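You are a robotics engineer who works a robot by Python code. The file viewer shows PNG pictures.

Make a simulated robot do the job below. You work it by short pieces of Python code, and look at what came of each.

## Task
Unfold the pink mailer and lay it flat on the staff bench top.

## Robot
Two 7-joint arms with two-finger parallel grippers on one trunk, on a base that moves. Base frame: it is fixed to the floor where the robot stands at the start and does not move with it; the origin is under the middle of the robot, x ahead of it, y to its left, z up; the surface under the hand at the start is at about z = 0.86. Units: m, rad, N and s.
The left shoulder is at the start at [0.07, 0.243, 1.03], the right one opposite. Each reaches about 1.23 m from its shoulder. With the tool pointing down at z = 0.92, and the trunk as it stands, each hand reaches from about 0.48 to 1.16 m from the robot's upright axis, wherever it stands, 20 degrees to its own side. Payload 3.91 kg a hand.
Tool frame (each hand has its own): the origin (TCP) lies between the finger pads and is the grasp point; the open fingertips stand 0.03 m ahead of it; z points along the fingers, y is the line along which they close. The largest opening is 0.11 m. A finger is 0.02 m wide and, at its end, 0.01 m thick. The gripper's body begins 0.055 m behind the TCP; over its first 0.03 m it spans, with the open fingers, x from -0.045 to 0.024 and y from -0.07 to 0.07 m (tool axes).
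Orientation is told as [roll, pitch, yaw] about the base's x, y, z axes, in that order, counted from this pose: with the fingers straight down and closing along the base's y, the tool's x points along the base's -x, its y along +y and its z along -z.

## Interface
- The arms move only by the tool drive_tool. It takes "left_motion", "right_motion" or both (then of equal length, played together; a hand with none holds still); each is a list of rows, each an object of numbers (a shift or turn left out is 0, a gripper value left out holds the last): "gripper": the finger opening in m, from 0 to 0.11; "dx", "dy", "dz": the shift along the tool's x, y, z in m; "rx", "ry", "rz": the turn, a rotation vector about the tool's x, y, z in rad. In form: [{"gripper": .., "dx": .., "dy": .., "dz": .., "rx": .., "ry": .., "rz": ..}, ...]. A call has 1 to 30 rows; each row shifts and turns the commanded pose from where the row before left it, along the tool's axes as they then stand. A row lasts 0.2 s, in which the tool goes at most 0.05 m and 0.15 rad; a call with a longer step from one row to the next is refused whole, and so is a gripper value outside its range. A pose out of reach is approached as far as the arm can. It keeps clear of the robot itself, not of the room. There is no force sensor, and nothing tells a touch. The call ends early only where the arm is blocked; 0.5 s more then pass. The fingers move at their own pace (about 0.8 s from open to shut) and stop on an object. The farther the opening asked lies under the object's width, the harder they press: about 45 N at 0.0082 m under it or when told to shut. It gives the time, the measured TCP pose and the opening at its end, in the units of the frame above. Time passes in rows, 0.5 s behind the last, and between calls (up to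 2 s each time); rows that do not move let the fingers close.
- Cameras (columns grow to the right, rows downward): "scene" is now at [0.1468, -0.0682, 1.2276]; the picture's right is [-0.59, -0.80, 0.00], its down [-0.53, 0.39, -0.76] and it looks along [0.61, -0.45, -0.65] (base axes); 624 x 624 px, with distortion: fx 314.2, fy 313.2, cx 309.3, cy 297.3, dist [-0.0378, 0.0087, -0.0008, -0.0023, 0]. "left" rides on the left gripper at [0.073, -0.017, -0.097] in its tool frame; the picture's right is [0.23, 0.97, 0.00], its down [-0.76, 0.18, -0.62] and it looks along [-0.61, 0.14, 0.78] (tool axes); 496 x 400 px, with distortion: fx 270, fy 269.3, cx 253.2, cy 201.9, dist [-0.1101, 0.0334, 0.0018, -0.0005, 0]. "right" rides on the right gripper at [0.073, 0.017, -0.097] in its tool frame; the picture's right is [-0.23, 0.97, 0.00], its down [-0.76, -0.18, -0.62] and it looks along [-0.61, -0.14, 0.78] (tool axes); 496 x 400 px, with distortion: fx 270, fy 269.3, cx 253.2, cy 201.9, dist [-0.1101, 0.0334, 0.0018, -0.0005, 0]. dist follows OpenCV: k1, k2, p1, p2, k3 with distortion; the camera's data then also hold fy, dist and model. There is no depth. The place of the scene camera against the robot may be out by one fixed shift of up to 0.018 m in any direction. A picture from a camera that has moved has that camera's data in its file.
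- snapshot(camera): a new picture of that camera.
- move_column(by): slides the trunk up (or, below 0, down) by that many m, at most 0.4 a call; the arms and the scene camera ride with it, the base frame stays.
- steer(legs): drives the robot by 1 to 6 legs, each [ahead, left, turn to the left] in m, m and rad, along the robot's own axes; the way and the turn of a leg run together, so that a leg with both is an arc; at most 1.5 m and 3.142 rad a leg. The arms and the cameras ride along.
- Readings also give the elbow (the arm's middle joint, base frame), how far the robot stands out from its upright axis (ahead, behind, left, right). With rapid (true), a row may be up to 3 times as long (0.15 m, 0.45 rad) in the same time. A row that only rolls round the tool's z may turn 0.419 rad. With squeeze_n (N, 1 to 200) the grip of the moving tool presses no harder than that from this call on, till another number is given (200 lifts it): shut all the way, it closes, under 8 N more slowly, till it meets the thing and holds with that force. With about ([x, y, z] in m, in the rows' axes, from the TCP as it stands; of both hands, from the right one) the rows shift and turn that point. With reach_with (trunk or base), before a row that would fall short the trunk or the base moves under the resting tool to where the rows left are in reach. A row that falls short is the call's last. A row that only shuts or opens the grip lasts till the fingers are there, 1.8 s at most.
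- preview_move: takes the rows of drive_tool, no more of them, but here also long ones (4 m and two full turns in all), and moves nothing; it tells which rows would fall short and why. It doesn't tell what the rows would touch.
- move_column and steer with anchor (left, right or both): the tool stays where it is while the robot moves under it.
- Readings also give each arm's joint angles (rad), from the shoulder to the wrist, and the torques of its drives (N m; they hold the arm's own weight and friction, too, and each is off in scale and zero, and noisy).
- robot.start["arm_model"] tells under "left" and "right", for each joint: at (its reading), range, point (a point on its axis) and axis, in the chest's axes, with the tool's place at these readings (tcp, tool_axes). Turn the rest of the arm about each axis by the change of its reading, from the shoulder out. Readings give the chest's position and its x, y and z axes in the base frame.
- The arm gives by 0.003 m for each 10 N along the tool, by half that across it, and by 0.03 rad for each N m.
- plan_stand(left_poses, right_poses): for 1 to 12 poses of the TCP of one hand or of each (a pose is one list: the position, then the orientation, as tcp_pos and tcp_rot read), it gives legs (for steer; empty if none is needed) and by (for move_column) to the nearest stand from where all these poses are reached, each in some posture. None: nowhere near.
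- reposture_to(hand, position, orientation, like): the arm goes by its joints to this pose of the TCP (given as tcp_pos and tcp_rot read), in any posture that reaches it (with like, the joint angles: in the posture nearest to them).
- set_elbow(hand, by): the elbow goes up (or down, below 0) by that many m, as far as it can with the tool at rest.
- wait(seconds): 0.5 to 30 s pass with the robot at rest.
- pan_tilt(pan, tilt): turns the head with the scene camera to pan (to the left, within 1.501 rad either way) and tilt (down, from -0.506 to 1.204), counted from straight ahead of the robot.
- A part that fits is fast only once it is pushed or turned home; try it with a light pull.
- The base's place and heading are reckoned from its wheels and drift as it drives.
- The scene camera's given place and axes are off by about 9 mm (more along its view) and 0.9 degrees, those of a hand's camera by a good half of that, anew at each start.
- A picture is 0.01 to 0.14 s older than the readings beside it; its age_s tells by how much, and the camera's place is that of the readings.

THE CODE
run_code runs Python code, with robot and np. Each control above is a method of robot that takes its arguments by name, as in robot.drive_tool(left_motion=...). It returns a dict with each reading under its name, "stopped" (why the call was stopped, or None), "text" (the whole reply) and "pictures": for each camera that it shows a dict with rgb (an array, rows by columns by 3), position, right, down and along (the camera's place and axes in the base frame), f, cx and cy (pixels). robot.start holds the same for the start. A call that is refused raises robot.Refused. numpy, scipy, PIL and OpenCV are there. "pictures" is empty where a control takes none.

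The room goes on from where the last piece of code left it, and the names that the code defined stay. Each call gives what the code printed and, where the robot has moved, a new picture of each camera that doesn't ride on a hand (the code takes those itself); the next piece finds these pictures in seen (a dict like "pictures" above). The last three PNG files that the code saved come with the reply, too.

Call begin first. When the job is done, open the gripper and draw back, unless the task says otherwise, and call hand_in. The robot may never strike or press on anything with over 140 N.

Request:
begin()

```text
The code runs in /workdir/runs/start0.
t: 0.0
left_tcp_pos: [0.8793, 0.0212, 1.1721]
left_tcp_rot: [0.002, 0.002, 0.002]
left_width: 0.1099
left_joint angles: [1.778, 0.307, -1.227, 1.225, 1.625, -2.014, 0.963]
left_joint torques: [51.66, 0.96, 17.35, -0.5, -0.29, -0.11, 0.38]
left_elbow: [0.583, 0.3738, 1.1493]
right_tcp_pos: [0.4972, -0.4857, 1.1776]
right_tcp_rot: [0.003, 0.001, 0.0]
right_width: 0.11
right_joint angles: [0.237, 2.143, 0.141, 2.082, 2.248, -1.613, 0.497]
right_joint torques: [10.57, 42.43, 9.74, -9.76, -0.1, -0.11, -0.09]
right_elbow: [0.0374, -0.6942, 1.3291]
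trunk travel left (down, up): [-0.475, 0.465]
robot x, y, heading: [0.0022, -0.0013, 0.001]
stands out: [0.944, 0.27, 0.466, 0.798]
chest position: [0.0079, -0.0026, 1.0292]
chest axes: [[1.0, 0.0, -0.008], [0.0, 1.0, 0.0032], [0.008, -0.0032, 1.0]]
head pan, tilt: [-0.637, 0.705]
at 0 s; pictures: scene
```

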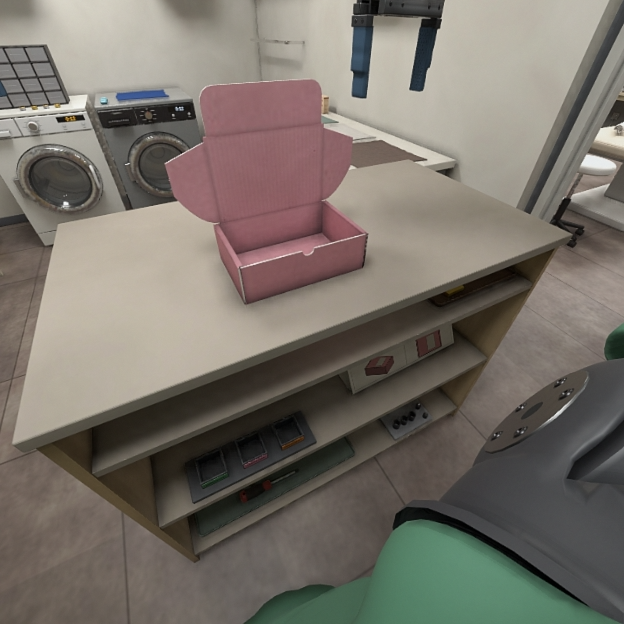

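```python
import numpy as np, cv2
from PIL import Image
print(robot.start.keys())
for k,v in robot.start.items():
    if k not in ('pictures','text'): print(k, v)
print({k:(v if k!='rgb' else v.shape) for k,v in robot.start['pictures']['scene'].items()})
def save(p,name,scale=1,crop=None):
    im=p['rgb'] if isinstance(p,dict) else p
    if crop: im=im[crop[1]:crop[3],crop[0]:crop[2]]
    im=Image.fromarray(np.ascontiguousarray(im))
    if scale!=1: im=im.resize((int(im.width*scale),int(im.height*scale)),Image.LANCZOS)
    im.save(name)
l=robot.snapshot(camera='left'); r=robot.snapshot(camera='right')
print(l.keys()); print(l['text'])
save(l['pictures']['left'],'l.png',2); save(r['pictures']['right'],'r.png',2)
save(robot.start['pictures']['scene'],'s.png',4,(140,60,400,320))
```

```text
dict_keys(['stopped', 'text', 't', 'left_tcp_pos', 'left_tcp_rot', 'left_width', 'left_joint angles', 'left_joint torques', 'left_elbow', 'right_tcp_pos', 'right_tcp_rot', 'right_width', 'right_joint angles', 'right_joint torques', 'right_elbow', 'trunk travel left (down, up)', 'robot x, y, heading', 'stands out', 'chest position', 'chest axes', 'head pan, tilt', 'pictures', 'arm_model'])
stopped None
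t 0.0
left_tcp_pos [0.8793, 0.0212, 1.1721]
left_tcp_rot [0.002, 0.002, 0.002]
left_width 0.1099
left_joint angles [1.778, 0.307, -1.227, 1.225, 1.625, -2.014, 0.963]
left_joint torques [51.66, 0.96, 17.35, -0.5, -0.29, -0.11, 0.38]
left_elbow [0.583, 0.3738, 1.1493]
right_tcp_pos [0.4972, -0.4857, 1.1776]
right_tcp_rot [0.003, 0.001, 0.0]
right_width 0.11
right_joint angles [0.237, 2.143, 0.141, 2.082, 2.248, -1.613, 0.497]
right_joint torques [10.57, 42.43, 9.74, -9.76, -0.1, -0.11, -0.09]
right_elbow [0.0374, -0.6942, 1.3291]
trunk travel left (down, up) [-0.475, 0.465]
robot x, y, heading [0.0022, -0.0013, 0.001]
stands out [0.944, 0.27, 0.466, 0.798]
chest position [0.0079, -0.0026, 1.0292]
chest axes [[1.0, 0.0, -0.008], [0.0, 1.0, 0.0032], [0.008, -0.0032, 1.0]]
head pan, tilt [-0.637, 0.705]
arm_model {'left': {'at': [1.77919, 0.3077, -1.22627, 1.22452, 1.62473, -2.01341, 0.96377], 'range': [[-1.15192, 2.96706], [-0.40143, 2.56563], [-2.56563, 2.56563], [0.03491, 2.51327], [-2.86234, 2.86234], [-2.00713, 2.00713], [-3.00197, 3.00197]], 'point': [[0.0618, 0.1591, 0.0007], [0.0618, 0.2458, 0.0005], [0.2128, 0.295, 0.0335], [0.5728, 0.3766, 0.1252], [0.6841, 0.2804, 0.1976], [0.8571, 0.0293, 0.3469], [0.8579, 0.029, 0.2919]], 'axis': [[0.0, -1.0, 0.0032], [-0.2147, 0.0031, 0.9767], [-0.9308, -0.3035, -0.2037], [0.302, -0.3248, -0.8963], [-0.5096, 0.7396, -0.4397], [-0.8208, -0.5711, -0.0094], [-0.015, 0.0051, 0.9999]], 'slides': [False, False, False, False, False, False, False], 'tcp': [0.8599, 0.0283, 0.1569], 'tool_axes': [[-0.9999, -0.0009, -0.015], [-0.0008, 1.0, -0.0051], [0.015, -0.0051, -0.9999]]}, 'right': {'at': [0.23771, 2.14274, 0.1412, 2.08165, 2.24729, -1.61199, 0.49794], 'range': [[-1.15192, 2.96706], [-0.40143, 2.56563], [-2.56563, 2.56563], [0.03491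, 2.51327], [-2.86234, 2.86234], [-2.00713, 2.00713], [-3.00197, 3.00197]], 'point': [[0.0617, -0.1526, 0.0017], [0.0617, -0.2392, 0.002], [0.0404, -0.3754, 0.0876], [0.0251, -0.6902, 0.3006], [0.1778, -0.6397, 0.3324], [0.4756, -0.4775, 0.3501], [0.4764, -0.4778, 0.2951]], 'axis': [[0.0, -1.0, 0.0032], [-0.97, -0.0007, -0.2432], [-0.1317, -0.8392, 0.5277], [-0.339, 0.5384, 0.7715], [0.877, 0.4776, 0.052], [0.4777, -0.8784, 0.0114], [0.015, -0.0048, -0.9999]], 'slides': [False, False, False, False, False, False, False], 'tcp': [0.4784, -0.4784, 0.1601], 'tool_axes': [[-0.9999, -0.0003, -0.015], [-0.0002, 1.0, -0.0048], [0.015, -0.0048, -0.9999]]}}
{'position': array([ 0.1468, -0.0682,  1.2276]), 'right': array([-0.5944, -0.8042,  0.0022]), 'down': array([-0.5269,  0.3874, -0.7565]), 'along': array([ 0.6075, -0.4508, -0.654 ]), 'f': 314.2, 'cx': 309.3, 'cy': 297.3, 'fy': 313.2, 'dist': array([-0.0378,  0.0087, -0.0008, -0.0023,  0.    ]), 'model': 'radial', 'age_s': 0.033, 'rgb': (624, 624, 3)}
dict_keys(['stopped', 'text', 'taken', 'pictures'])
taken
at 0 s; pictures: l.png, r.png, s.png
```

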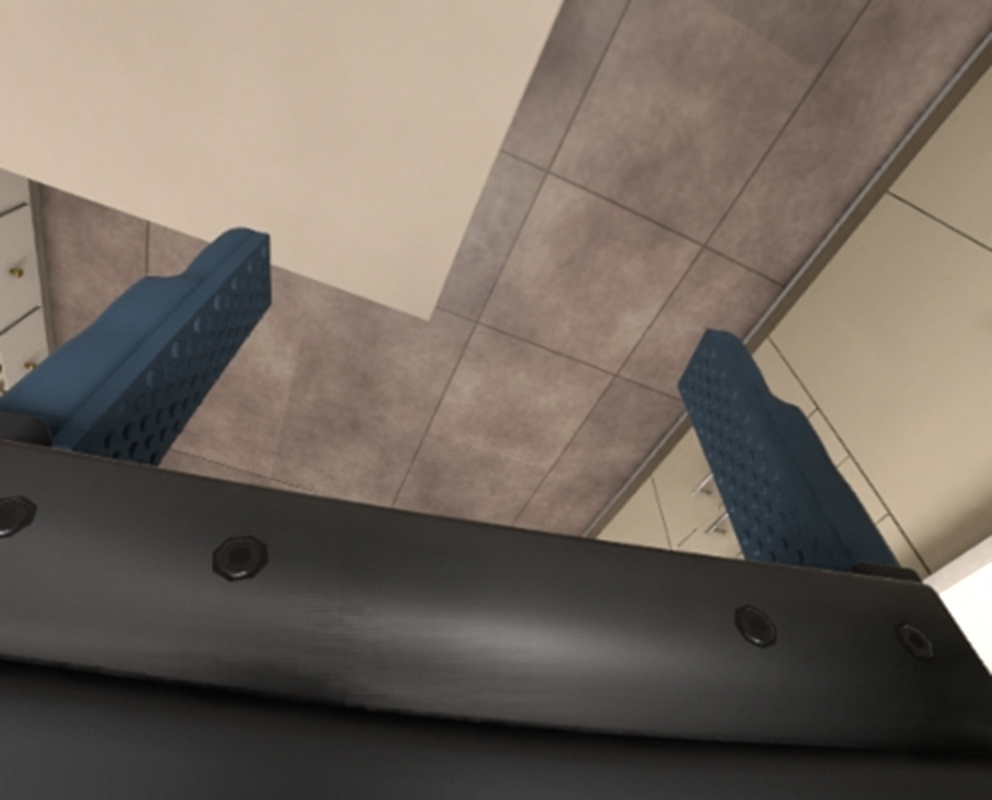

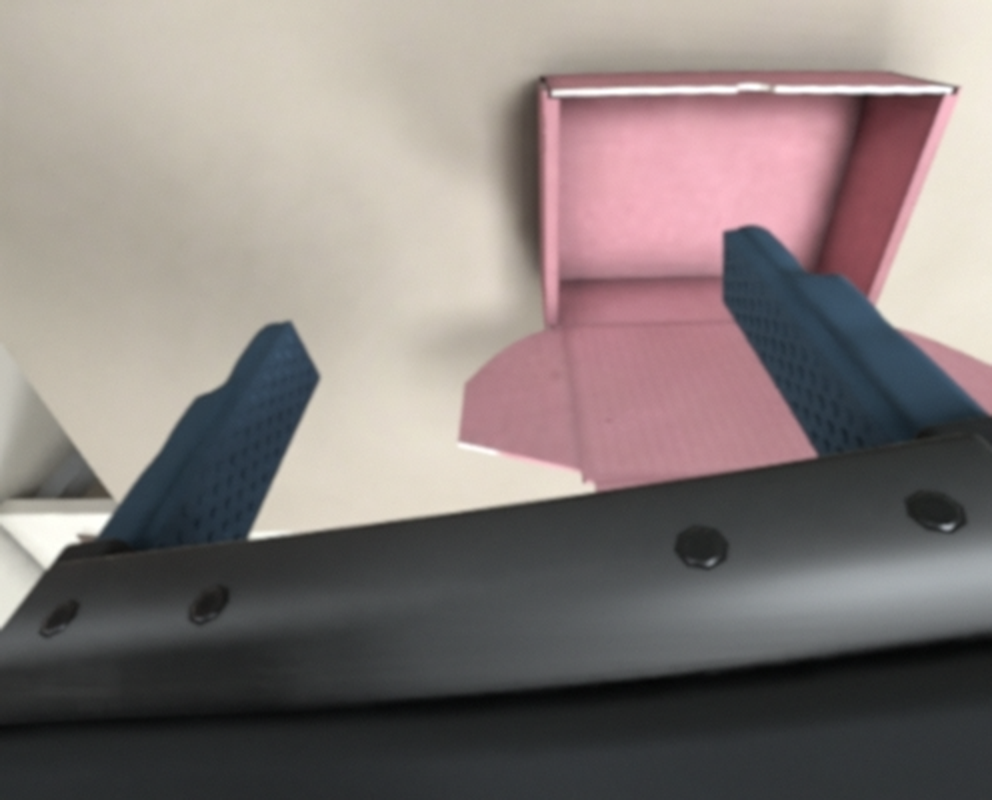

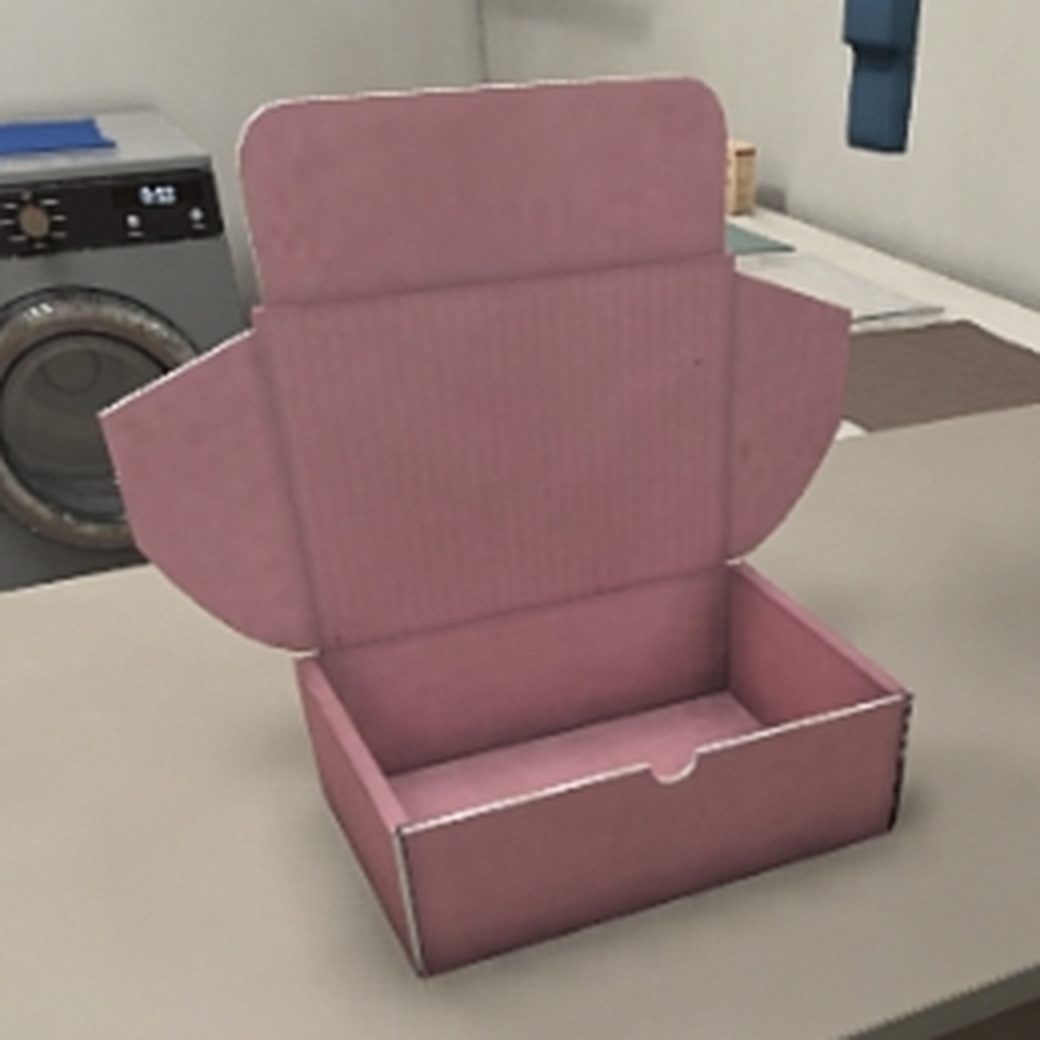

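```python
from scipy.spatial.transform import Rotation as Rot
np.set_printoptions(precision=4,suppress=True,linewidth=150)
def Kof(p): return np.array([[p['f'],0,p['cx']],[0,p.get('fy',p['f']),p['cy']],[0,0,1.]])
def Rc(p): return np.array([p['right'],p['down'],p['along']]).T
def ray(p,u,v):
    n=cv2.undistortPointsIter(np.array([[[u,v]]],float),Kof(p),np.array(p['dist'],float),None,None,(cv2.TERM_CRITERIA_COUNT|cv2.TERM_CRITERIA_EPS,50,1e-9))[0,0]
    d=Rc(p)@np.array([n[0],n[1],1.]); return np.array(p['position'],float),d/np.linalg.norm(d)
def onz(p,u,v,z):
    o,d=ray(p,u,v); return o+d*(z-o[2])/d[2]
def proj(p,X):
    X=np.atleast_2d(np.array(X,float)); c=(X-np.array(p['position']))@Rc(p)
    uv,_=cv2.projectPoints(c,np.zeros(3),np.zeros(3),Kof(p),np.array(p['dist'],float)); return uv[:,0,:]
def tri(obs):
    A=np.zeros((3,3));b=np.zeros(3)
    for p,u,v in obs:
        o,d=ray(p,u,v);M=np.eye(3)-np.outer(d,d);A+=M;b+=M@o
    X=np.linalg.solve(A,b)
    return X,[np.round(proj(p,X)[0]-[u,v],1) for p,u,v in obs]
S0=robot.start['pictures']['scene']; R0=r['pictures']['right']; L0=l['pictures']['left']
def s4(u,v): return (140+(u+.5)/4-.5,60+(v+.5)/4-.5)
def r2(u,v): return ((u+.5)/2-.5,(v+.5)/2-.5)
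for n,uv in dict(FLb=(424,974),FRb=(893,828)).items(): print(n,onz(S0,*s4(*uv),0.86))
for n,uv in dict(a=(14,445),b=(571,235),c=(58,224),d=(408,160)).items(): print(n,onz(S0,*uv,0.86))
print('bench corner left cam',onz(L0,*r2(430,321),0.86), tri([(L0,*r2(430,321)),(S0,58,224)]))
print('FLt',tri([(S0,*s4(400,831)),(R0,*r2(957,89))]))
print('FRt',tri([(S0,*s4(911,695)),(R0,*r2(543,80))]))
print('BRt',tri([(S0,*s4(738,562)),(R0,*r2(550,326))]))
print('wing tip R',tri([(S0,*s4(851,311)),(R0,*r2(460,443))]))
print('lid corner R',tri([(S0,*s4(733,256)),(R0,*r2(583,482))]))
save(S0,'s.png',6,(330,310,470,410))
```

```text
FLb [ 0.5417 -0.2225  0.86  ]
FRb [ 0.5006 -0.4656  0.86  ]
a [0.4787 0.1161 0.86  ]
b [ 0.2979 -0.9693  0.86  ]
c [1.0864 0.0176 0.86  ]
d [ 0.9    -1.0835  0.86  ]
bench corner left cam [ 1.0466 -0.0086  0.86  ] (array([1.0308, 0.0023, 0.8833]), [array([6.4, 0.2]), array([ 4.6, -1.8])])
FLt (array([ 0.5198, -0.22  ,  0.9452]), [array([4. , 2.7]), array([4.9, 4.2])])
FRt (array([ 0.4727, -0.4507,  0.9505]), [array([6.2, 1.5]), array([7.8, 7.2])])
BRt (array([ 0.627 , -0.4755,  0.9482]), [array([4.8, 2.5]), array([5.9, 5.5])])
wing tip R (array([ 0.6176, -0.5316,  1.0651]), [array([4.6, 2.7]), array([6.9, 6.5])])
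lid corner R (array([ 0.6357, -0.4709,  1.0913]), [array([4.3, 4. ]), array([6.8, 7.6])])
at 0 s; pictures: s.png
```

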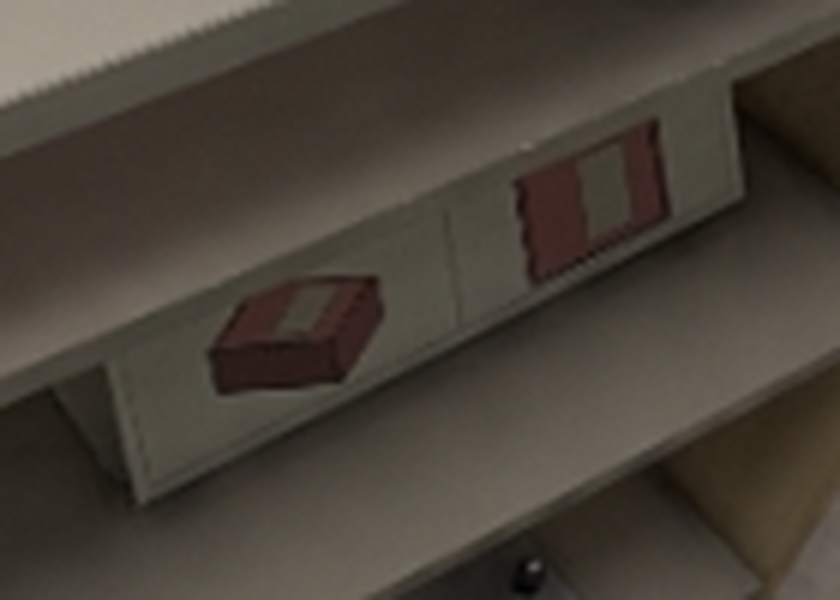

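```python
ims=[]
for pan,tilt in [(-1.5,0.5),(1.5,0.6),(0.0,0.6)]:
    o=robot.pan_tilt(pan=pan,tilt=tilt)
    p=o['pictures']['scene'] if o['pictures'] else robot.snapshot(camera='scene')['pictures']['scene']
    ims.append(p)
    print(p['position'],p['along'])
save(ims[0],'a.png',1.5);save(ims[1],'b.png',1.5)
print(o['text'])
```

```text
[ 0.0682 -0.1218  1.2514] [ 0.0575 -0.8745 -0.4817]
[0.068  0.1097 1.2404] [ 0.0545  0.8252 -0.5622]
[ 0.1737 -0.0038  1.2392] [ 0.8211  0.0024 -0.5708]
t: 6.6
left_tcp_pos: [0.8787, 0.0211, 1.172]
left_tcp_rot: [0.002, 0.002, 0.0]
left_width: 0.1099
left_joint angles: [1.778, 0.307, -1.227, 1.225, 1.625, -2.014, 0.963]
left_joint torques: [49.6, 2.56, 16.01, 0.61, -0.22, -0.46, 0.49]
left_elbow: [0.583, 0.3738, 1.1493]
right_tcp_pos: [0.4972, -0.4859, 1.1772]
right_tcp_rot: [0.003, 0.001, 0.0]
right_width: 0.11
right_joint angles: [0.237, 2.142, 0.141, 2.082, 2.248, -1.613, 0.497]
right_joint torques: [10.11, 42.29, 10.1, -9.88, -0.18, -0.11, -0.15]
right_elbow: [0.0358, -0.6944, 1.3272]
trunk travel left (down, up): [-0.475, 0.465]
robot x, y, heading: [0.0022, -0.0013, 0.001]
stands out: [0.944, 0.27, 0.466, 0.798]
chest position: [0.008, -0.0025, 1.0292]
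chest axes: [[1.0, 0.0, -0.008], [0.0, 1.0, 0.0031], [0.008, -0.0031, 1.0]]
head pan, tilt: [0.0, 0.599]
at 7 s; pictures: scene, a.png, b.png
```

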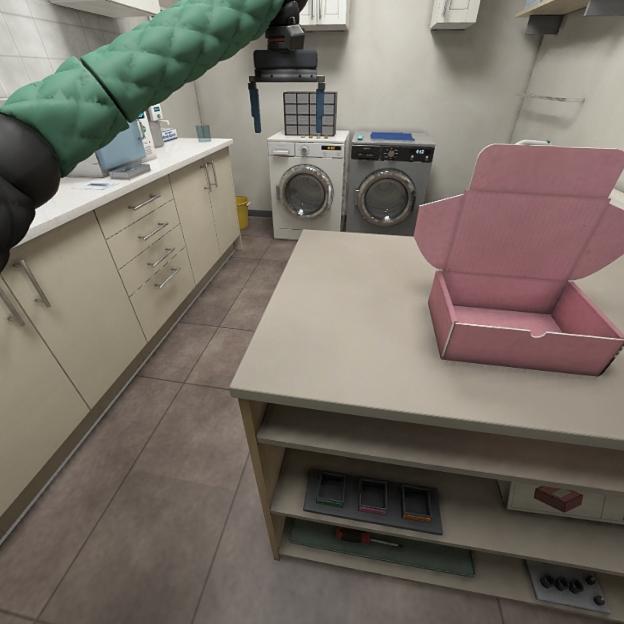

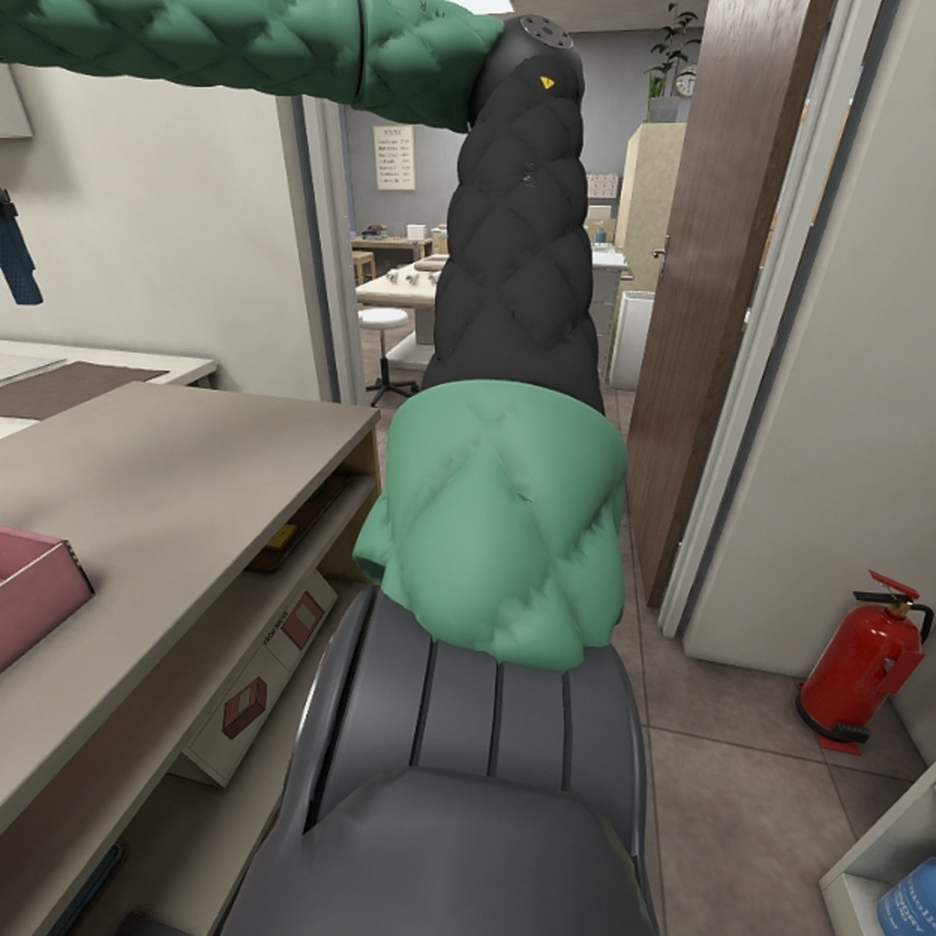

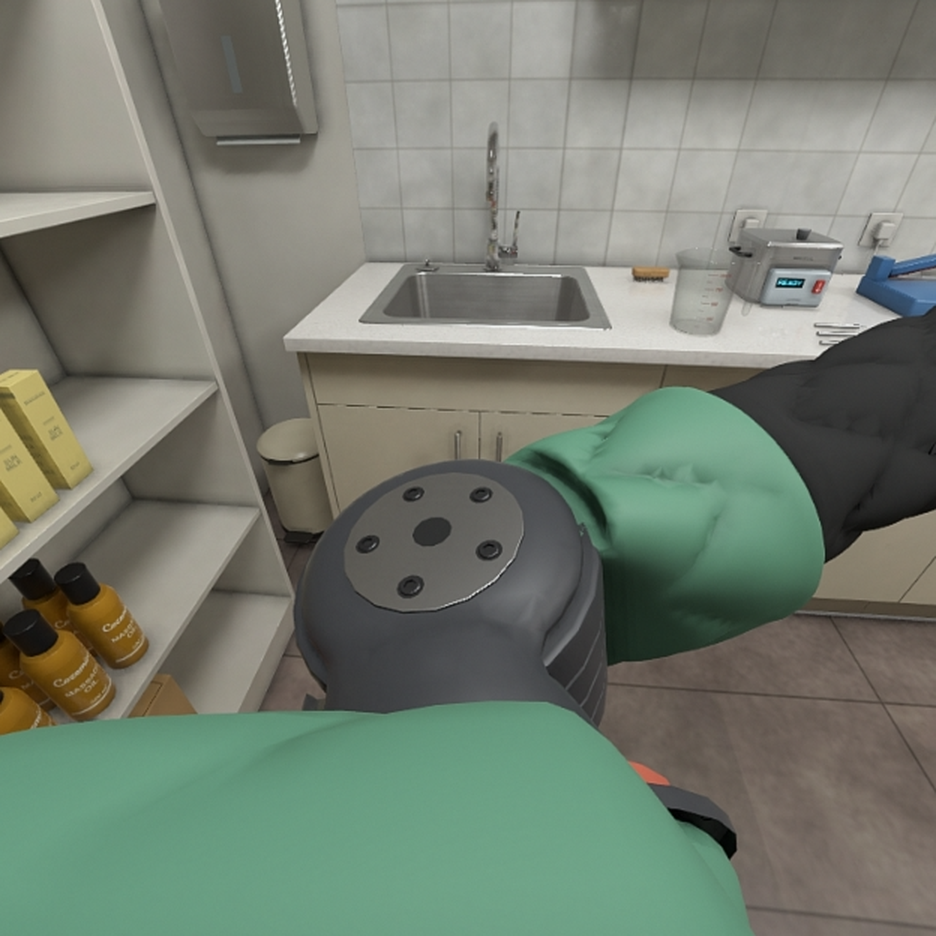

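```python
def sc(u,v,k): return ((u+.5)/k-.5,(v+.5)/k-.5)
A,B,C=ims
for z in (0,0.1,0.3,0.5): print('left shelf front',z,onz(B,*sc(295,598,1.5),z), onz(B,*sc(245,710,1.5),z))
for z in (0,0.1,0.3,0.5): print('right shelf corner',z,onz(A,*sc(822,880,1.5),z))
print('ext',onz(A,*sc(830,740,1.5),0),'wall',onz(A,*sc(685,655,1.5),0),'back wall',onz(A,*sc(925,760,1.5),0))
print('bench foot',onz(C,277,558,0),'corner',onz(C,231,389,0.86),onz(C,302,230,0.86),onz(C,623,440,0.86))
print(onz(C,442,360,.86),onz(C,600,376,.86))
print(tri([(C,231,389),(S0,14,445)]),tri([(C,302,230),(S0,58,224)]))
# shelf front edge line (horizontal) on the left
for uv in [(217,383),(0,550),(260,510),(125,718),(155,200)]: print(uv,ray(B,*sc(*uv,1.5)))
```

```text
left shelf front 0 [-0.4125  1.1105  0.    ] [-0.4648  0.7577  0.    ]
left shelf front 0.1 [-0.3737  1.0298  0.1   ] [-0.4219  0.7055  0.1   ]
left shelf front 0.3 [-0.2963  0.8685  0.3   ] [-0.3359  0.601   0.3   ]
left shelf front 0.5 [-0.2188  0.7071  0.5   ] [-0.25    0.4965  0.5   ]
right shelf corner 0 [-0.667  -0.5632  0.    ]
right shelf corner 0.1 [-0.6082 -0.5279  0.1   ]
right shelf corner 0.3 [-0.4907 -0.4574  0.3   ]
right shelf corner 0.5 [-0.3732 -0.3869  0.5   ]
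ext [-0.8592 -0.864   0.    ] wall [-0.5578 -1.1097  0.    ] back wall [-1.0765 -0.8247  0.    ]
bench foot [0.4991 0.1013 0.    ] corner [0.4787 0.1144 0.86  ] [1.0819 0.0204 0.86  ] [ 0.39   -0.4126  0.86  ]
[ 0.5362 -0.2218  0.86  ] [ 0.4976 -0.4643  0.86  ]
(array([0.4717, 0.112 , 0.8682]), [array([-0.1,  0.2]), array([ 0. , -0.3])]) (array([1.116 , 0.0208, 0.8471]), [array([ 0.1, -0.4]), array([0. , 0.5])])
(217, 383) (array([0.068 , 0.1097, 1.2404]), array([-0.4089,  0.8243, -0.3916]))
(0, 550) (array([0.068 , 0.1097, 1.2404]), array([-0.669,  0.535, -0.516]))
(260, 510) (array([0.068 , 0.1097, 1.2404]), array([-0.3512,  0.7094, -0.6111]))
(125, 718) (array([0.068 , 0.1097, 1.2404]), array([-0.5138,  0.3961, -0.761 ]))
(155, 200) (array([0.068 , 0.1097, 1.2404]), array([-0.4454,  0.891 , -0.0878]))
at 7 s; pictures: none, as the robot has not moved
```

```python
RD=np.diag([-1.,1,-1])
def rpy2R(r): return Rot.from_euler('xyz',r).as_matrix()@RD
def R2rpy(R): return Rot.from_matrix(R@RD).as_euler('xyz')
ST={}
def upd(o):
    for k,v in o.items():
        if k not in('pictures','text'): ST[k]=v
    return o
upd(o)
def pose(h): return np.array(ST[h+'_tcp_pos']),rpy2R(ST[h+'_tcp_rot'])
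def show():
    print('t',ST['t'],'stopped',ST['stopped'])
    for h in('left','right'):
        print(' ',h,np.array(ST[h+'_tcp_pos']),np.array(ST[h+'_tcp_rot']),'w',ST[h+'_width'],'elb',np.array(ST[h+'_elbow']),'q',np.array(ST[h+'_joint angles']))
def snap(c): return robot.snapshot(camera=c)['pictures'][c]
o=upd(robot.move_column(by=0.2)); show()
o=upd(robot.set_elbow(hand='right',by=-0.25)); show(); print(o['text'])
```

```text
t 9.6 stopped None
  left [0.8796 0.0207 1.3697] [0.002 0.002 0.002] w 0.1099 elb [0.5794 0.3758 1.3463] q [ 1.78   0.309 -1.225  1.229  1.627 -2.016  0.967]
  right [ 0.4992 -0.4876  1.3773] [0.004 0.002 0.   ] w 0.11 elb [ 0.0338 -0.6965  1.5287] q [ 0.239  2.143  0.141  2.08   2.25  -1.614  0.497]
t 12.4 stopped None
  left [0.8786 0.02   1.3723] [0.002 0.002 0.   ] w 0.1099 elb [0.5801 0.3735 1.3511] q [ 1.78   0.311 -1.223  1.23   1.628 -2.016  0.969]
  right [ 0.4978 -0.4858  1.3762] [0.003 0.001 0.   ] w 0.11 elb [ 0.1441 -0.7666  1.3392] q [-0.466  1.761  1.117  2.086  2.072 -2.014  0.771]
t: 12.4
left_tcp_pos: [0.8786, 0.02, 1.3723]
left_tcp_rot: [0.002, 0.002, 0.0]
left_width: 0.1099
left_joint angles: [1.78, 0.311, -1.223, 1.23, 1.628, -2.016, 0.969]
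left_joint torques: [50.42, 2.7, 16.71, -0.45, 0.02, -0.23, 0.43]
left_elbow: [0.5801, 0.3735, 1.3511]
right_tcp_pos: [0.4978, -0.4858, 1.3762]
right_tcp_rot: [0.003, 0.001, 0.0]
right_width: 0.11
right_joint angles: [-0.466, 1.761, 1.117, 2.086, 2.072, -2.014, 0.771]
right_joint torques: [15.28, 43.11, 9.91, -6.42, 0.0, -0.08, -0.11]
right_elbow: [0.1441, -0.7666, 1.3392]
right hand out of reach, approached as far as the arm can: row 1
trunk travel left (down, up): [-0.675, 0.265]
robot x, y, heading: [0.0022, -0.0013, 0.001]
stands out: [0.944, 0.27, 0.467, 0.86]
chest position: [0.0114, -0.0041, 1.228]
chest axes: [[1.0, 0.0, -0.0088], [0.0001, 1.0, 0.0036], [0.0088, -0.0036, 1.0]]
head pan, tilt: [0.0, 0.599]
at 12 s; pictures: scene
```

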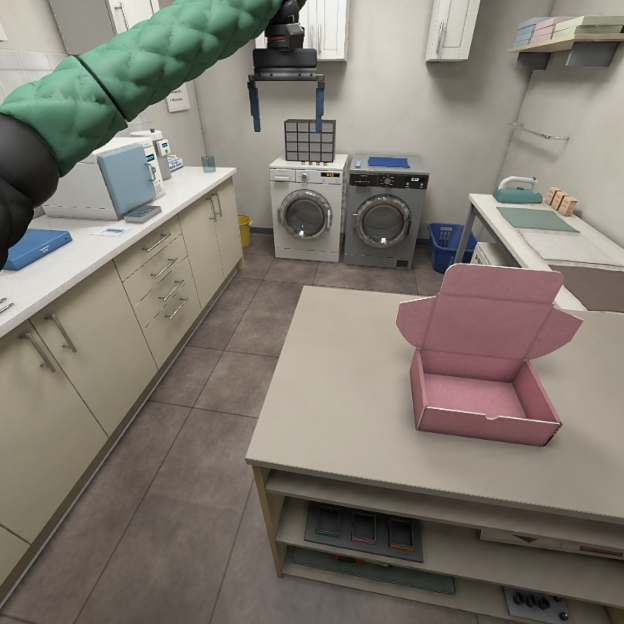

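```python
from scipy.spatial.transform import Slerp
def rows_from(p0,R0_,way):
    rows=[];p,R=p0,R0_
    for w in way:
        q,Q=w[0],w[1]
        d=R.T@(q-p); rv=Rot.from_matrix(R.T@Q).as_rotvec()
        row=dict(dx=float(d[0]),dy=float(d[1]),dz=float(d[2]),rx=float(rv[0]),ry=float(rv[1]),rz=float(rv[2]))
        if len(w)>2 and w[2] is not None: row['gripper']=float(w[2])
        rows.append(row);p,R=q,Q
    return rows
def nsteps(p0,R0_,p1,R1,v,w):
    return max(1,int(np.ceil(np.linalg.norm(p1-p0)/v)),int(np.ceil(np.linalg.norm(Rot.from_matrix(R0_.T@R1).as_rotvec())/w)))
def interp(p0,R0_,p1,R1,n,g=None):
    rv=Rot.from_matrix(R0_.T@R1).as_rotvec()
    return [(p0+(p1-p0)*t,R0_@Rot.from_rotvec(rv*t).as_matrix(),g) for t in np.arange(1,n+1)/n]
def run(ways,quiet=False,**kw):
    n=max(len(w) for w in ways.values())
    ways={h:list(w)+[w[-1]]*(n-len(w)) for h,w in ways.items()}
    for i in range(0,n,30):
        args={h+'_motion':rows_from(*pose(h),w[i:i+30]) for h,w in ways.items()}
        o=upd(robot.drive_tool(**args,**kw))
        extra=[ln for ln in o['text'].split('\n') if not any(ln.startswith(k+':') for k in ST)]
        if extra: print('!!',extra)
        if o['stopped'] or any('short' in e or 'reach' in e for e in extra): print('STOP',o['stopped']);break
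    if not quiet:
        for h,w in ways.items():
            p,R=pose(h); print(h,'t',ST['t'],'at',p,'err mm',np.round((p-w[-1][0])*1000,1),'rot err',np.round(Rot.from_matrix(R@w[-1][1].T).as_rotvec(),3),'w',ST[h+'_width'],'q',np.round(ST[h+'_joint angles'],2))
    return o
def go(v=0.04,w=0.13,quiet=False,kw={},**tg):
    T={}
    for h,t in tg.items():
        p0,R0_=pose(h); T[h]=(p0,R0_,p0 if t[0] is None else np.array(t[0],float),R0_ if t[1] is None else t[1],t[2] if len(t)>2 else None)
    n=max(nsteps(*t[:4],v,w) for t in T.values())
    return run({h:interp(*t[:4],n,t[4]) for h,t in T.items()},quiet,**kw)
o=go(right=([0.68,-0.25,1.32],RD),left=([0.68,0.25,1.32],RD)); show(); print(ST['stands out'])
```

```text
right t 15.2 at [ 0.6788 -0.2481  1.3231] err mm [-1.2  1.9  3.1] rot err [-0.002  0.001  0.   ] w 0.11 q [-0.76  2.28  1.11  1.91  2.1  -1.58  0.93]
left t 15.2 at [0.6803 0.2543 1.3194] err mm [ 0.3  4.3 -0.6] rot err [-0.     0.002  0.002] w 0.1099 q [ 1.97  0.92 -1.51  1.91  1.93 -1.84  1.05]
t 15.2 stopped None
  left [0.6803 0.2543 1.3194] [0.    0.002 0.002] w 0.1099 elb [0.3974 0.6497 1.3701] q [ 1.967  0.918 -1.508  1.909  1.927 -1.838  1.047]
  right [ 0.6788 -0.2481  1.3231] [-0.002  0.001  0.   ] w 0.11 elb [ 0.3428 -0.6317  1.4957] q [-0.757  2.283  1.107  1.911  2.096 -1.581  0.934]
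[0.742, 0.27, 0.734, 0.725]
at 15 s; pictures: scene
```

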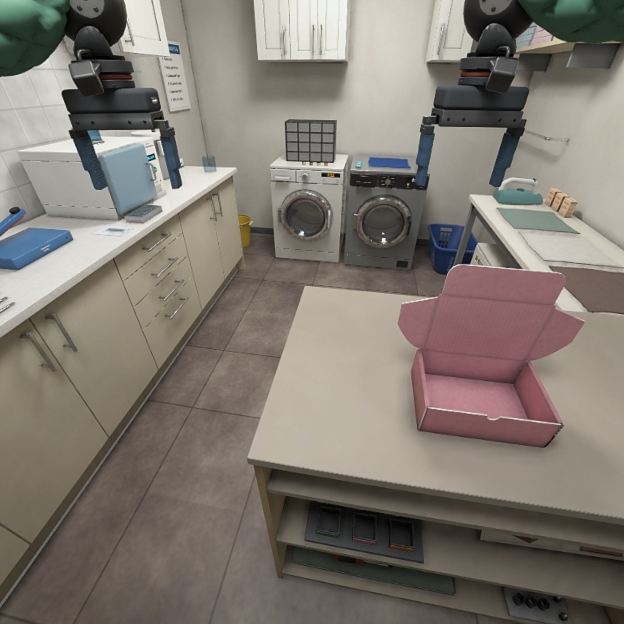

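```python
o=upd(robot.steer(legs=[[-0.09,-0.243,0],[0,0,-0.166]])); print(o['text'])
o=upd(robot.pan_tilt(pan=0,tilt=0.7)); S1=snap('scene'); save(S1,'s.png',3,(160,130,460,430))
```

```text
t: 18.4
left_tcp_pos: [0.6244, -0.1048, 1.3207]
left_tcp_rot: [0.002, 0.001, -0.166]
left_width: 0.1099
left_joint angles: [1.967, 0.916, -1.508, 1.908, 1.927, -1.838, 1.047]
left_joint torques: [35.41, -5.07, 20.61, -5.34, -0.04, -0.11, 0.34]
left_elbow: [0.4105, 0.3344, 1.372]
right_tcp_pos: [0.5362, -0.6006, 1.3232]
right_tcp_rot: [0.002, 0.0, -0.17]
right_width: 0.11
right_joint angles: [-0.757, 2.281, 1.107, 1.911, 2.096, -1.581, 0.932]
right_joint torques: [28.8, 21.59, 12.27, -8.42, -0.16, -0.03, -0.07]
right_elbow: [0.1437, -0.9213, 1.4933]
trunk travel left (down, up): [-0.675, 0.265]
robot x, y, heading: [-0.0899, -0.2396, -0.171]
stands out: [0.742, 0.27, 0.732, 0.727]
chest position: [-0.0793, -0.2426, 1.2291]
chest axes: [[0.9858, -0.1674, -0.0086], [0.1674, 0.9859, 0.0008], [0.0083, -0.0023, 1.0]]
head pan, tilt: [0.0, 0.599]
at 19 s; pictures: scene, s.png
```

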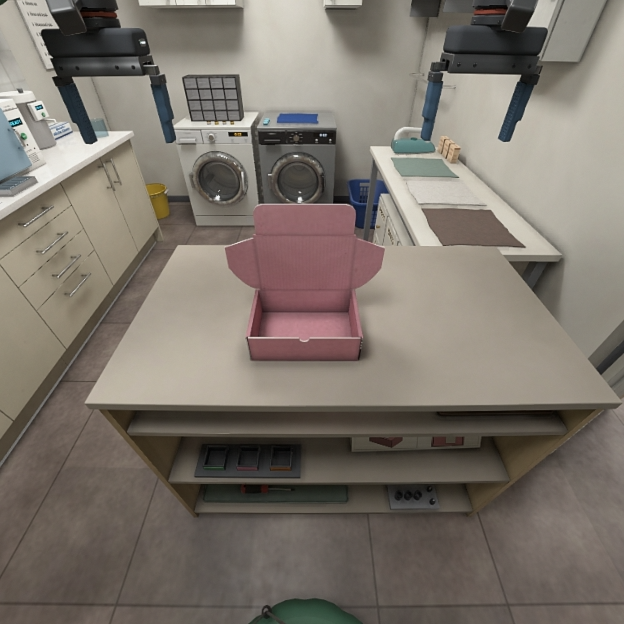

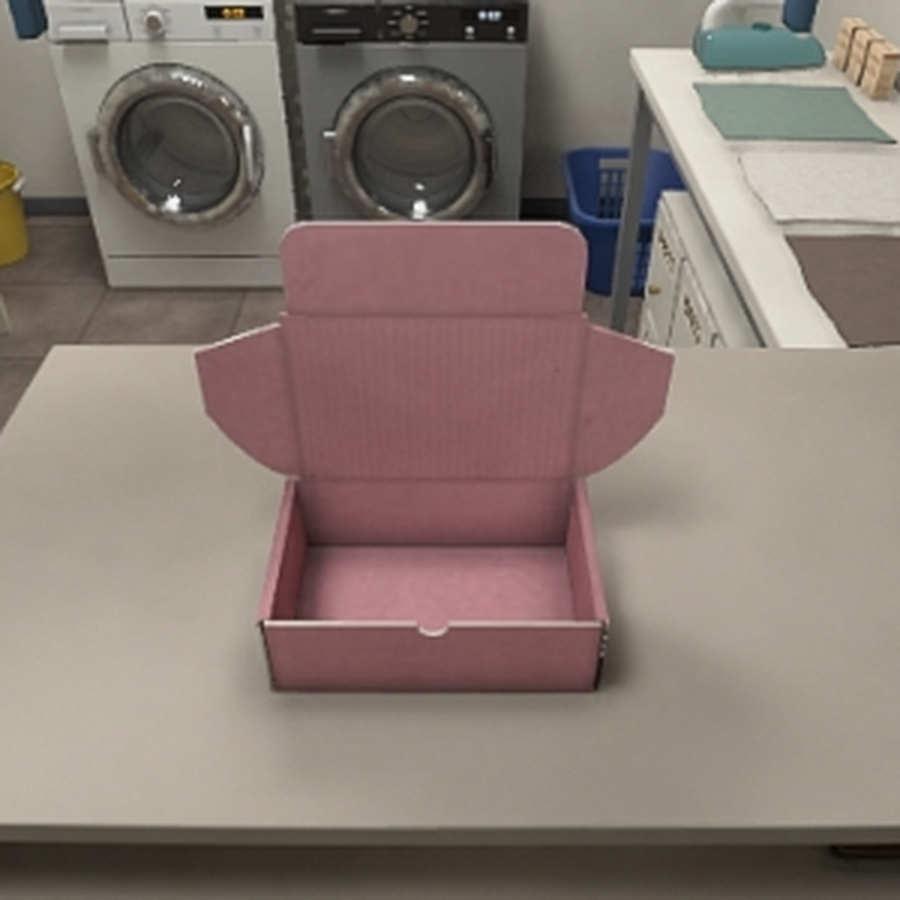

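```python
WO=np.array([-0.0899,-0.2396,0]); WR=Rot.from_euler('z',-0.171).as_matrix()
def pose(h): return WR.T@(np.array(ST[h+'_tcp_pos'])-WO),WR.T@rpy2R(ST[h+'_tcp_rot'])
def toW(p):
    q=dict(p); q['position']=WR.T@(np.array(p['position'])-WO)
    for k in('right','down','along'): q[k]=WR.T@np.array(p[k])
    return q
def snap(c):
    p=toW(robot.snapshot(camera=c)['pictures'][c]); p['cam']=c
    if c!='scene': p['tcp']=pose(c)
    return p
def E(roll=0,pitch=0,yaw=0): return rpy2R(np.radians([roll,pitch,yaw]))
S1=snap('scene')
def s3(u,v): return (160+(u+.5)/3-.5,130+(v+.5)/3-.5)
print(onz(S1,*s3(272,690),.86),onz(S1,*s3(598,690),.86),onz(S1,*s3(308,545),.863),onz(S1,*s3(567,545),.863))
print([onz(S1,*uv,.86) for uv in[(85,403),(621,404),(178,245),(500,248)]])
o=go(left=([0.58,0.16,1.15],E(0,0,-45)),right=([0.58,-0.16,1.15],E(0,0,45)))
L1=snap('left');R1=snap('right');save(L1,'l.png',2);save(R1,'r.png',2)
```

```text
[0.6145 0.1357 0.86  ] [ 0.6153 -0.1094  0.86  ] [0.7708 0.1265 0.863 ] [ 0.7717 -0.0998  0.863 ]
[array([0.5013, 0.4534, 0.86  ]), array([ 0.4984, -0.635 ,  0.86  ]), array([1.1076, 0.4586, 0.86  ]), array([ 1.0963, -0.6563,  0.86  ])]
left t 21.9 at [0.5795 0.161  1.149 ] err mm [-0.5  1.  -1. ] rot err [-0.003 -0.001  0.001] w 0.1099 q [ 1.75  0.89 -1.52  2.25  1.77 -1.64  0.58]
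right t 21.9 at [ 0.5822 -0.1611  1.1508] err mm [ 2.2 -1.1  0.8] rot err [-0.004 -0.005 -0.   ] w 0.11 q [-0.9   2.32  1.06  2.25  1.92 -1.31  0.48]
at 22 s; pictures: scene, l.png, r.png
```

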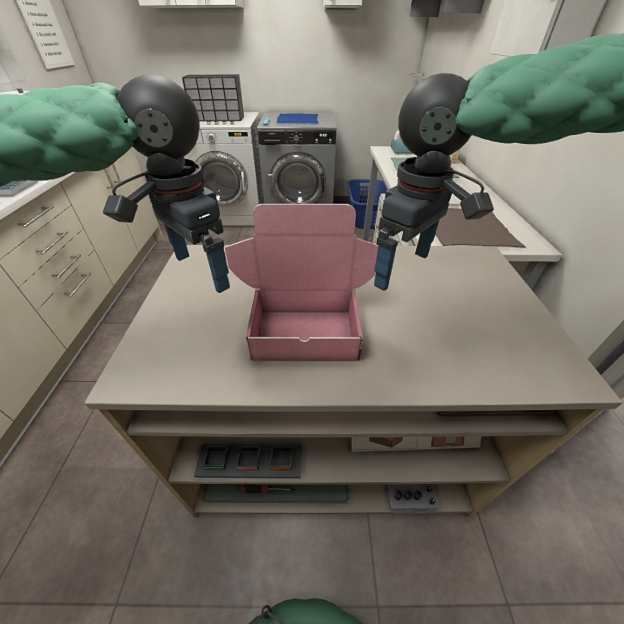

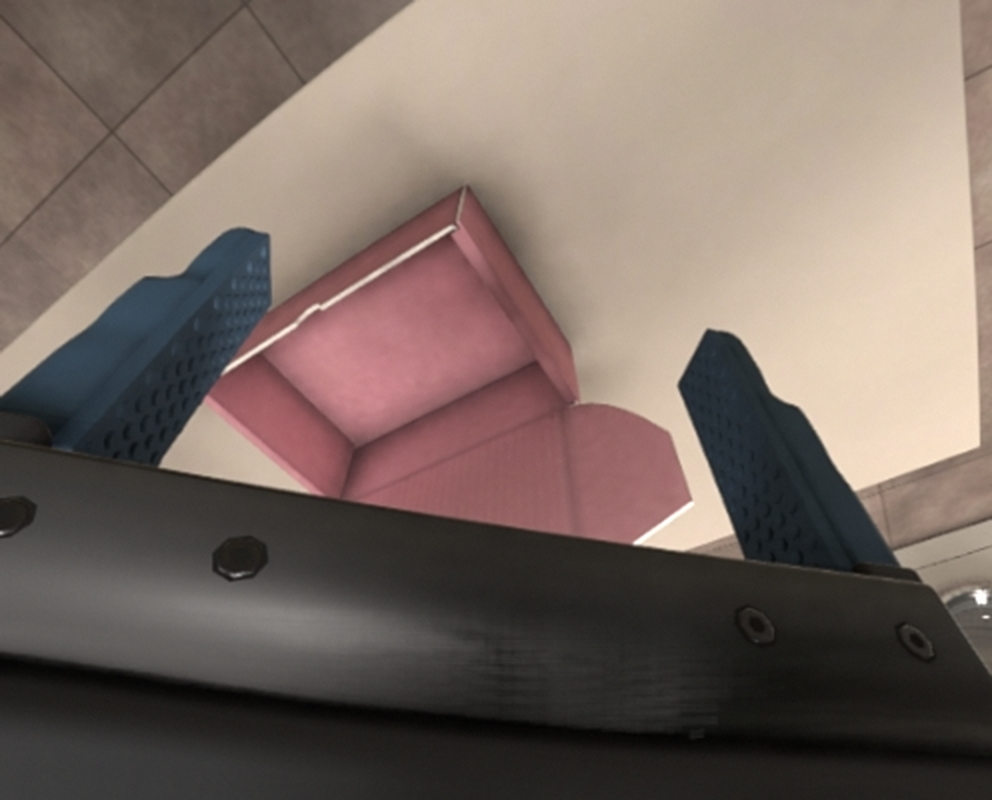

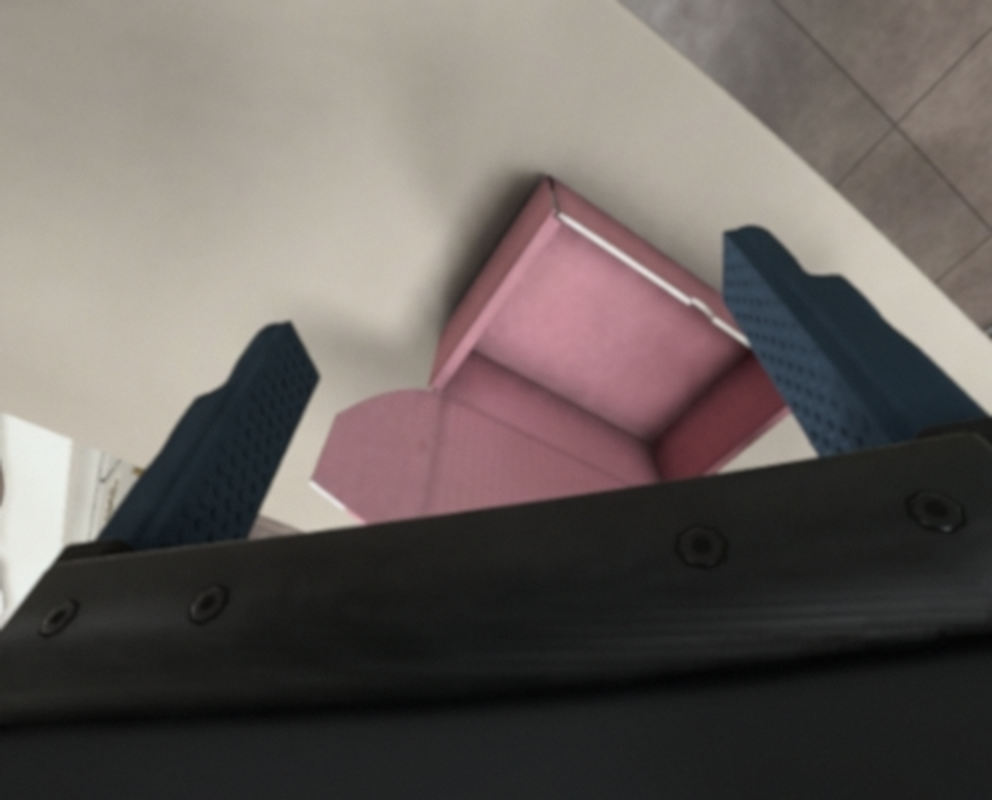

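```python
o=go(left=([0.66,0.03,1.08],E(0,0,-90)),right=([0.62,-0.28,1.15],E(0,0,90)))
L2=snap('left');R2=snap('right')
o=go(left=([0.67,-0.03,1.0],E(0,0,-90)))
L3=snap('left')
save(L2,'a.png',2);save(L3,'b.png',2);save(R2,'c.png',2)
```

```text
left t 23.9 at [0.6596 0.0284 1.0812] err mm [-0.4 -1.6  1.2] rot err [ 0.008  0.002 -0.006] w 0.1099 q [ 1.64  0.6  -1.56  2.02  1.64 -1.6  -0.16]
right t 23.9 at [ 0.6189 -0.279   1.1482] err mm [-1.1  1.  -1.8] rot err [0.004 0.005 0.006] w 0.11 q [-0.83  2.14  0.94  2.18  1.89 -1.38 -0.55]
left t 25.0 at [ 0.6688 -0.0296  0.9991] err mm [-1.2  0.4 -0.9] rot err [-0.004 -0.002  0.002] w 0.1099 q [ 1.58  0.49 -1.64  1.95  1.54 -1.5  -0.11]
at 25 s; pictures: scene, a.png, b.png, c.png
```

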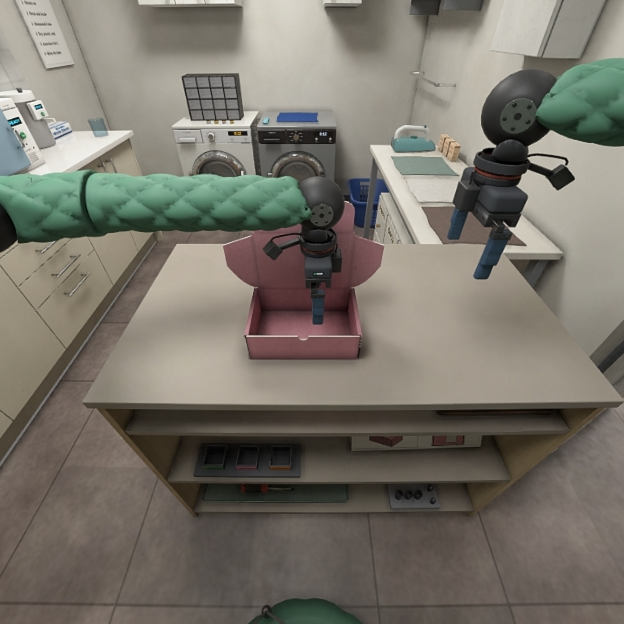

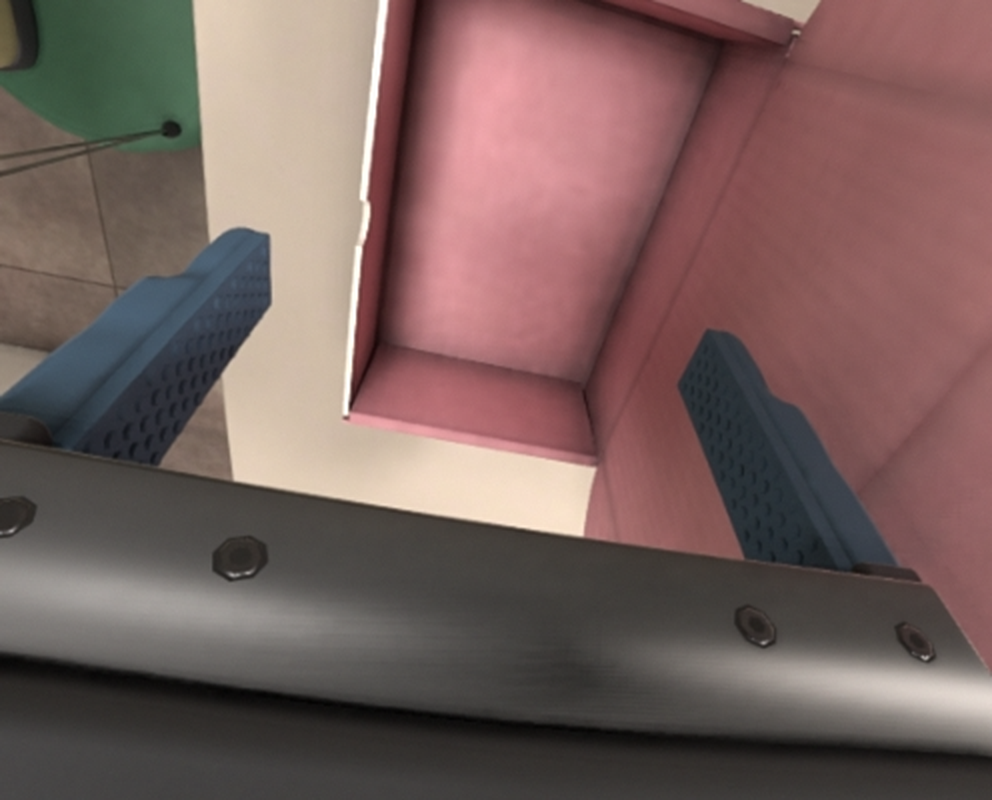

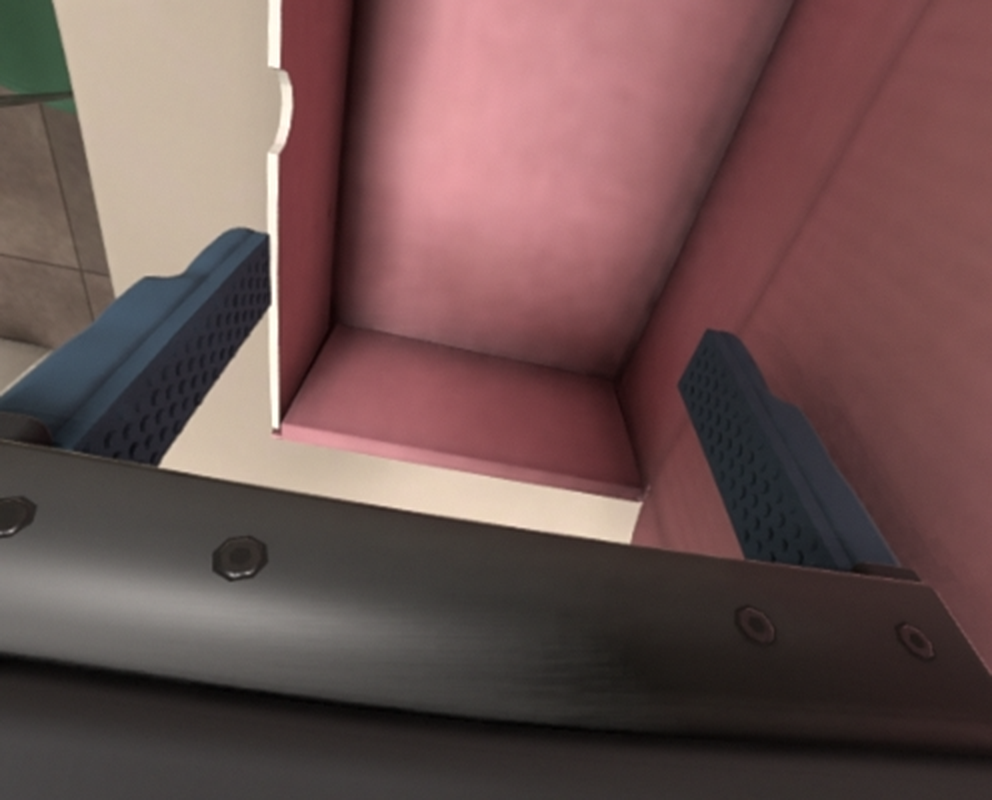

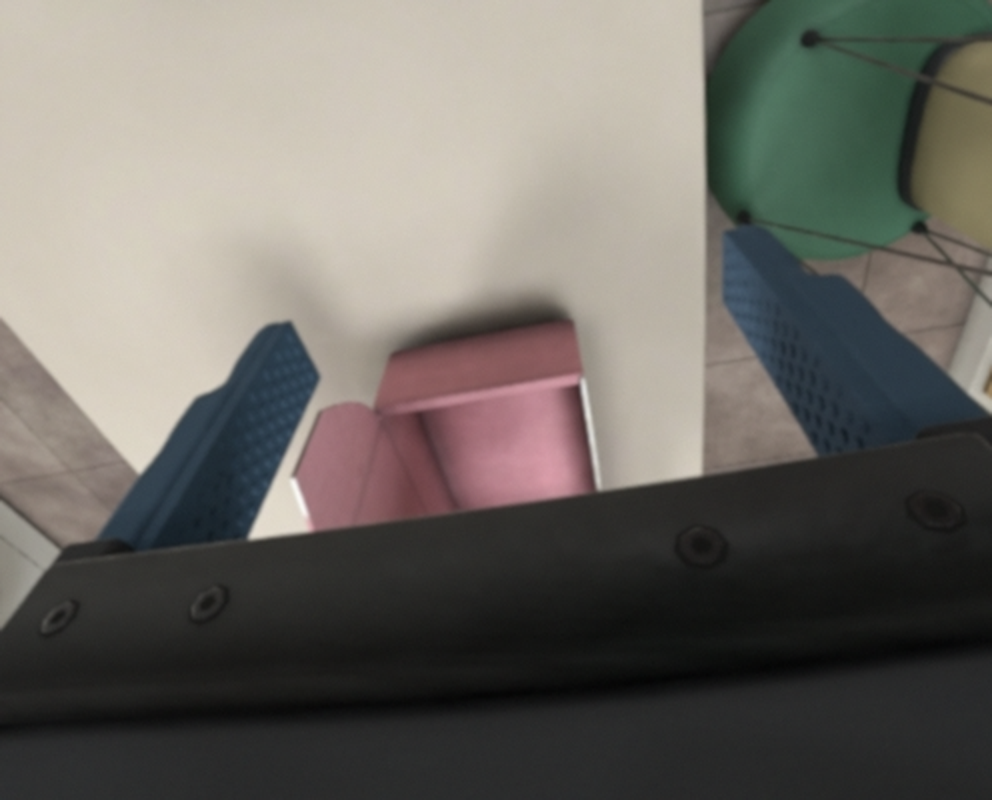

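```python
def enh(p,name,crop,k=5,lo=1,hi=99,gam=1.0):
    im=p['rgb'][crop[1]:crop[3],crop[0]:crop[2]].astype(float)
    a,b=np.percentile(im,lo),np.percentile(im,hi)
    im=np.clip((im-a)/(b-a),0,1)**gam*255
    save(im.astype(np.uint8),name,k)
enh(L3,'a.png',(125,145,335,265),5,0.5,80)
enh(L1,'b.png',(200,80,310,215),7,0.5,95)
enh(S0,'c.png',(320,190,380,280),10,0.5,99)
```

```text
at 25 s; pictures: a.png, b.png, c.png
```

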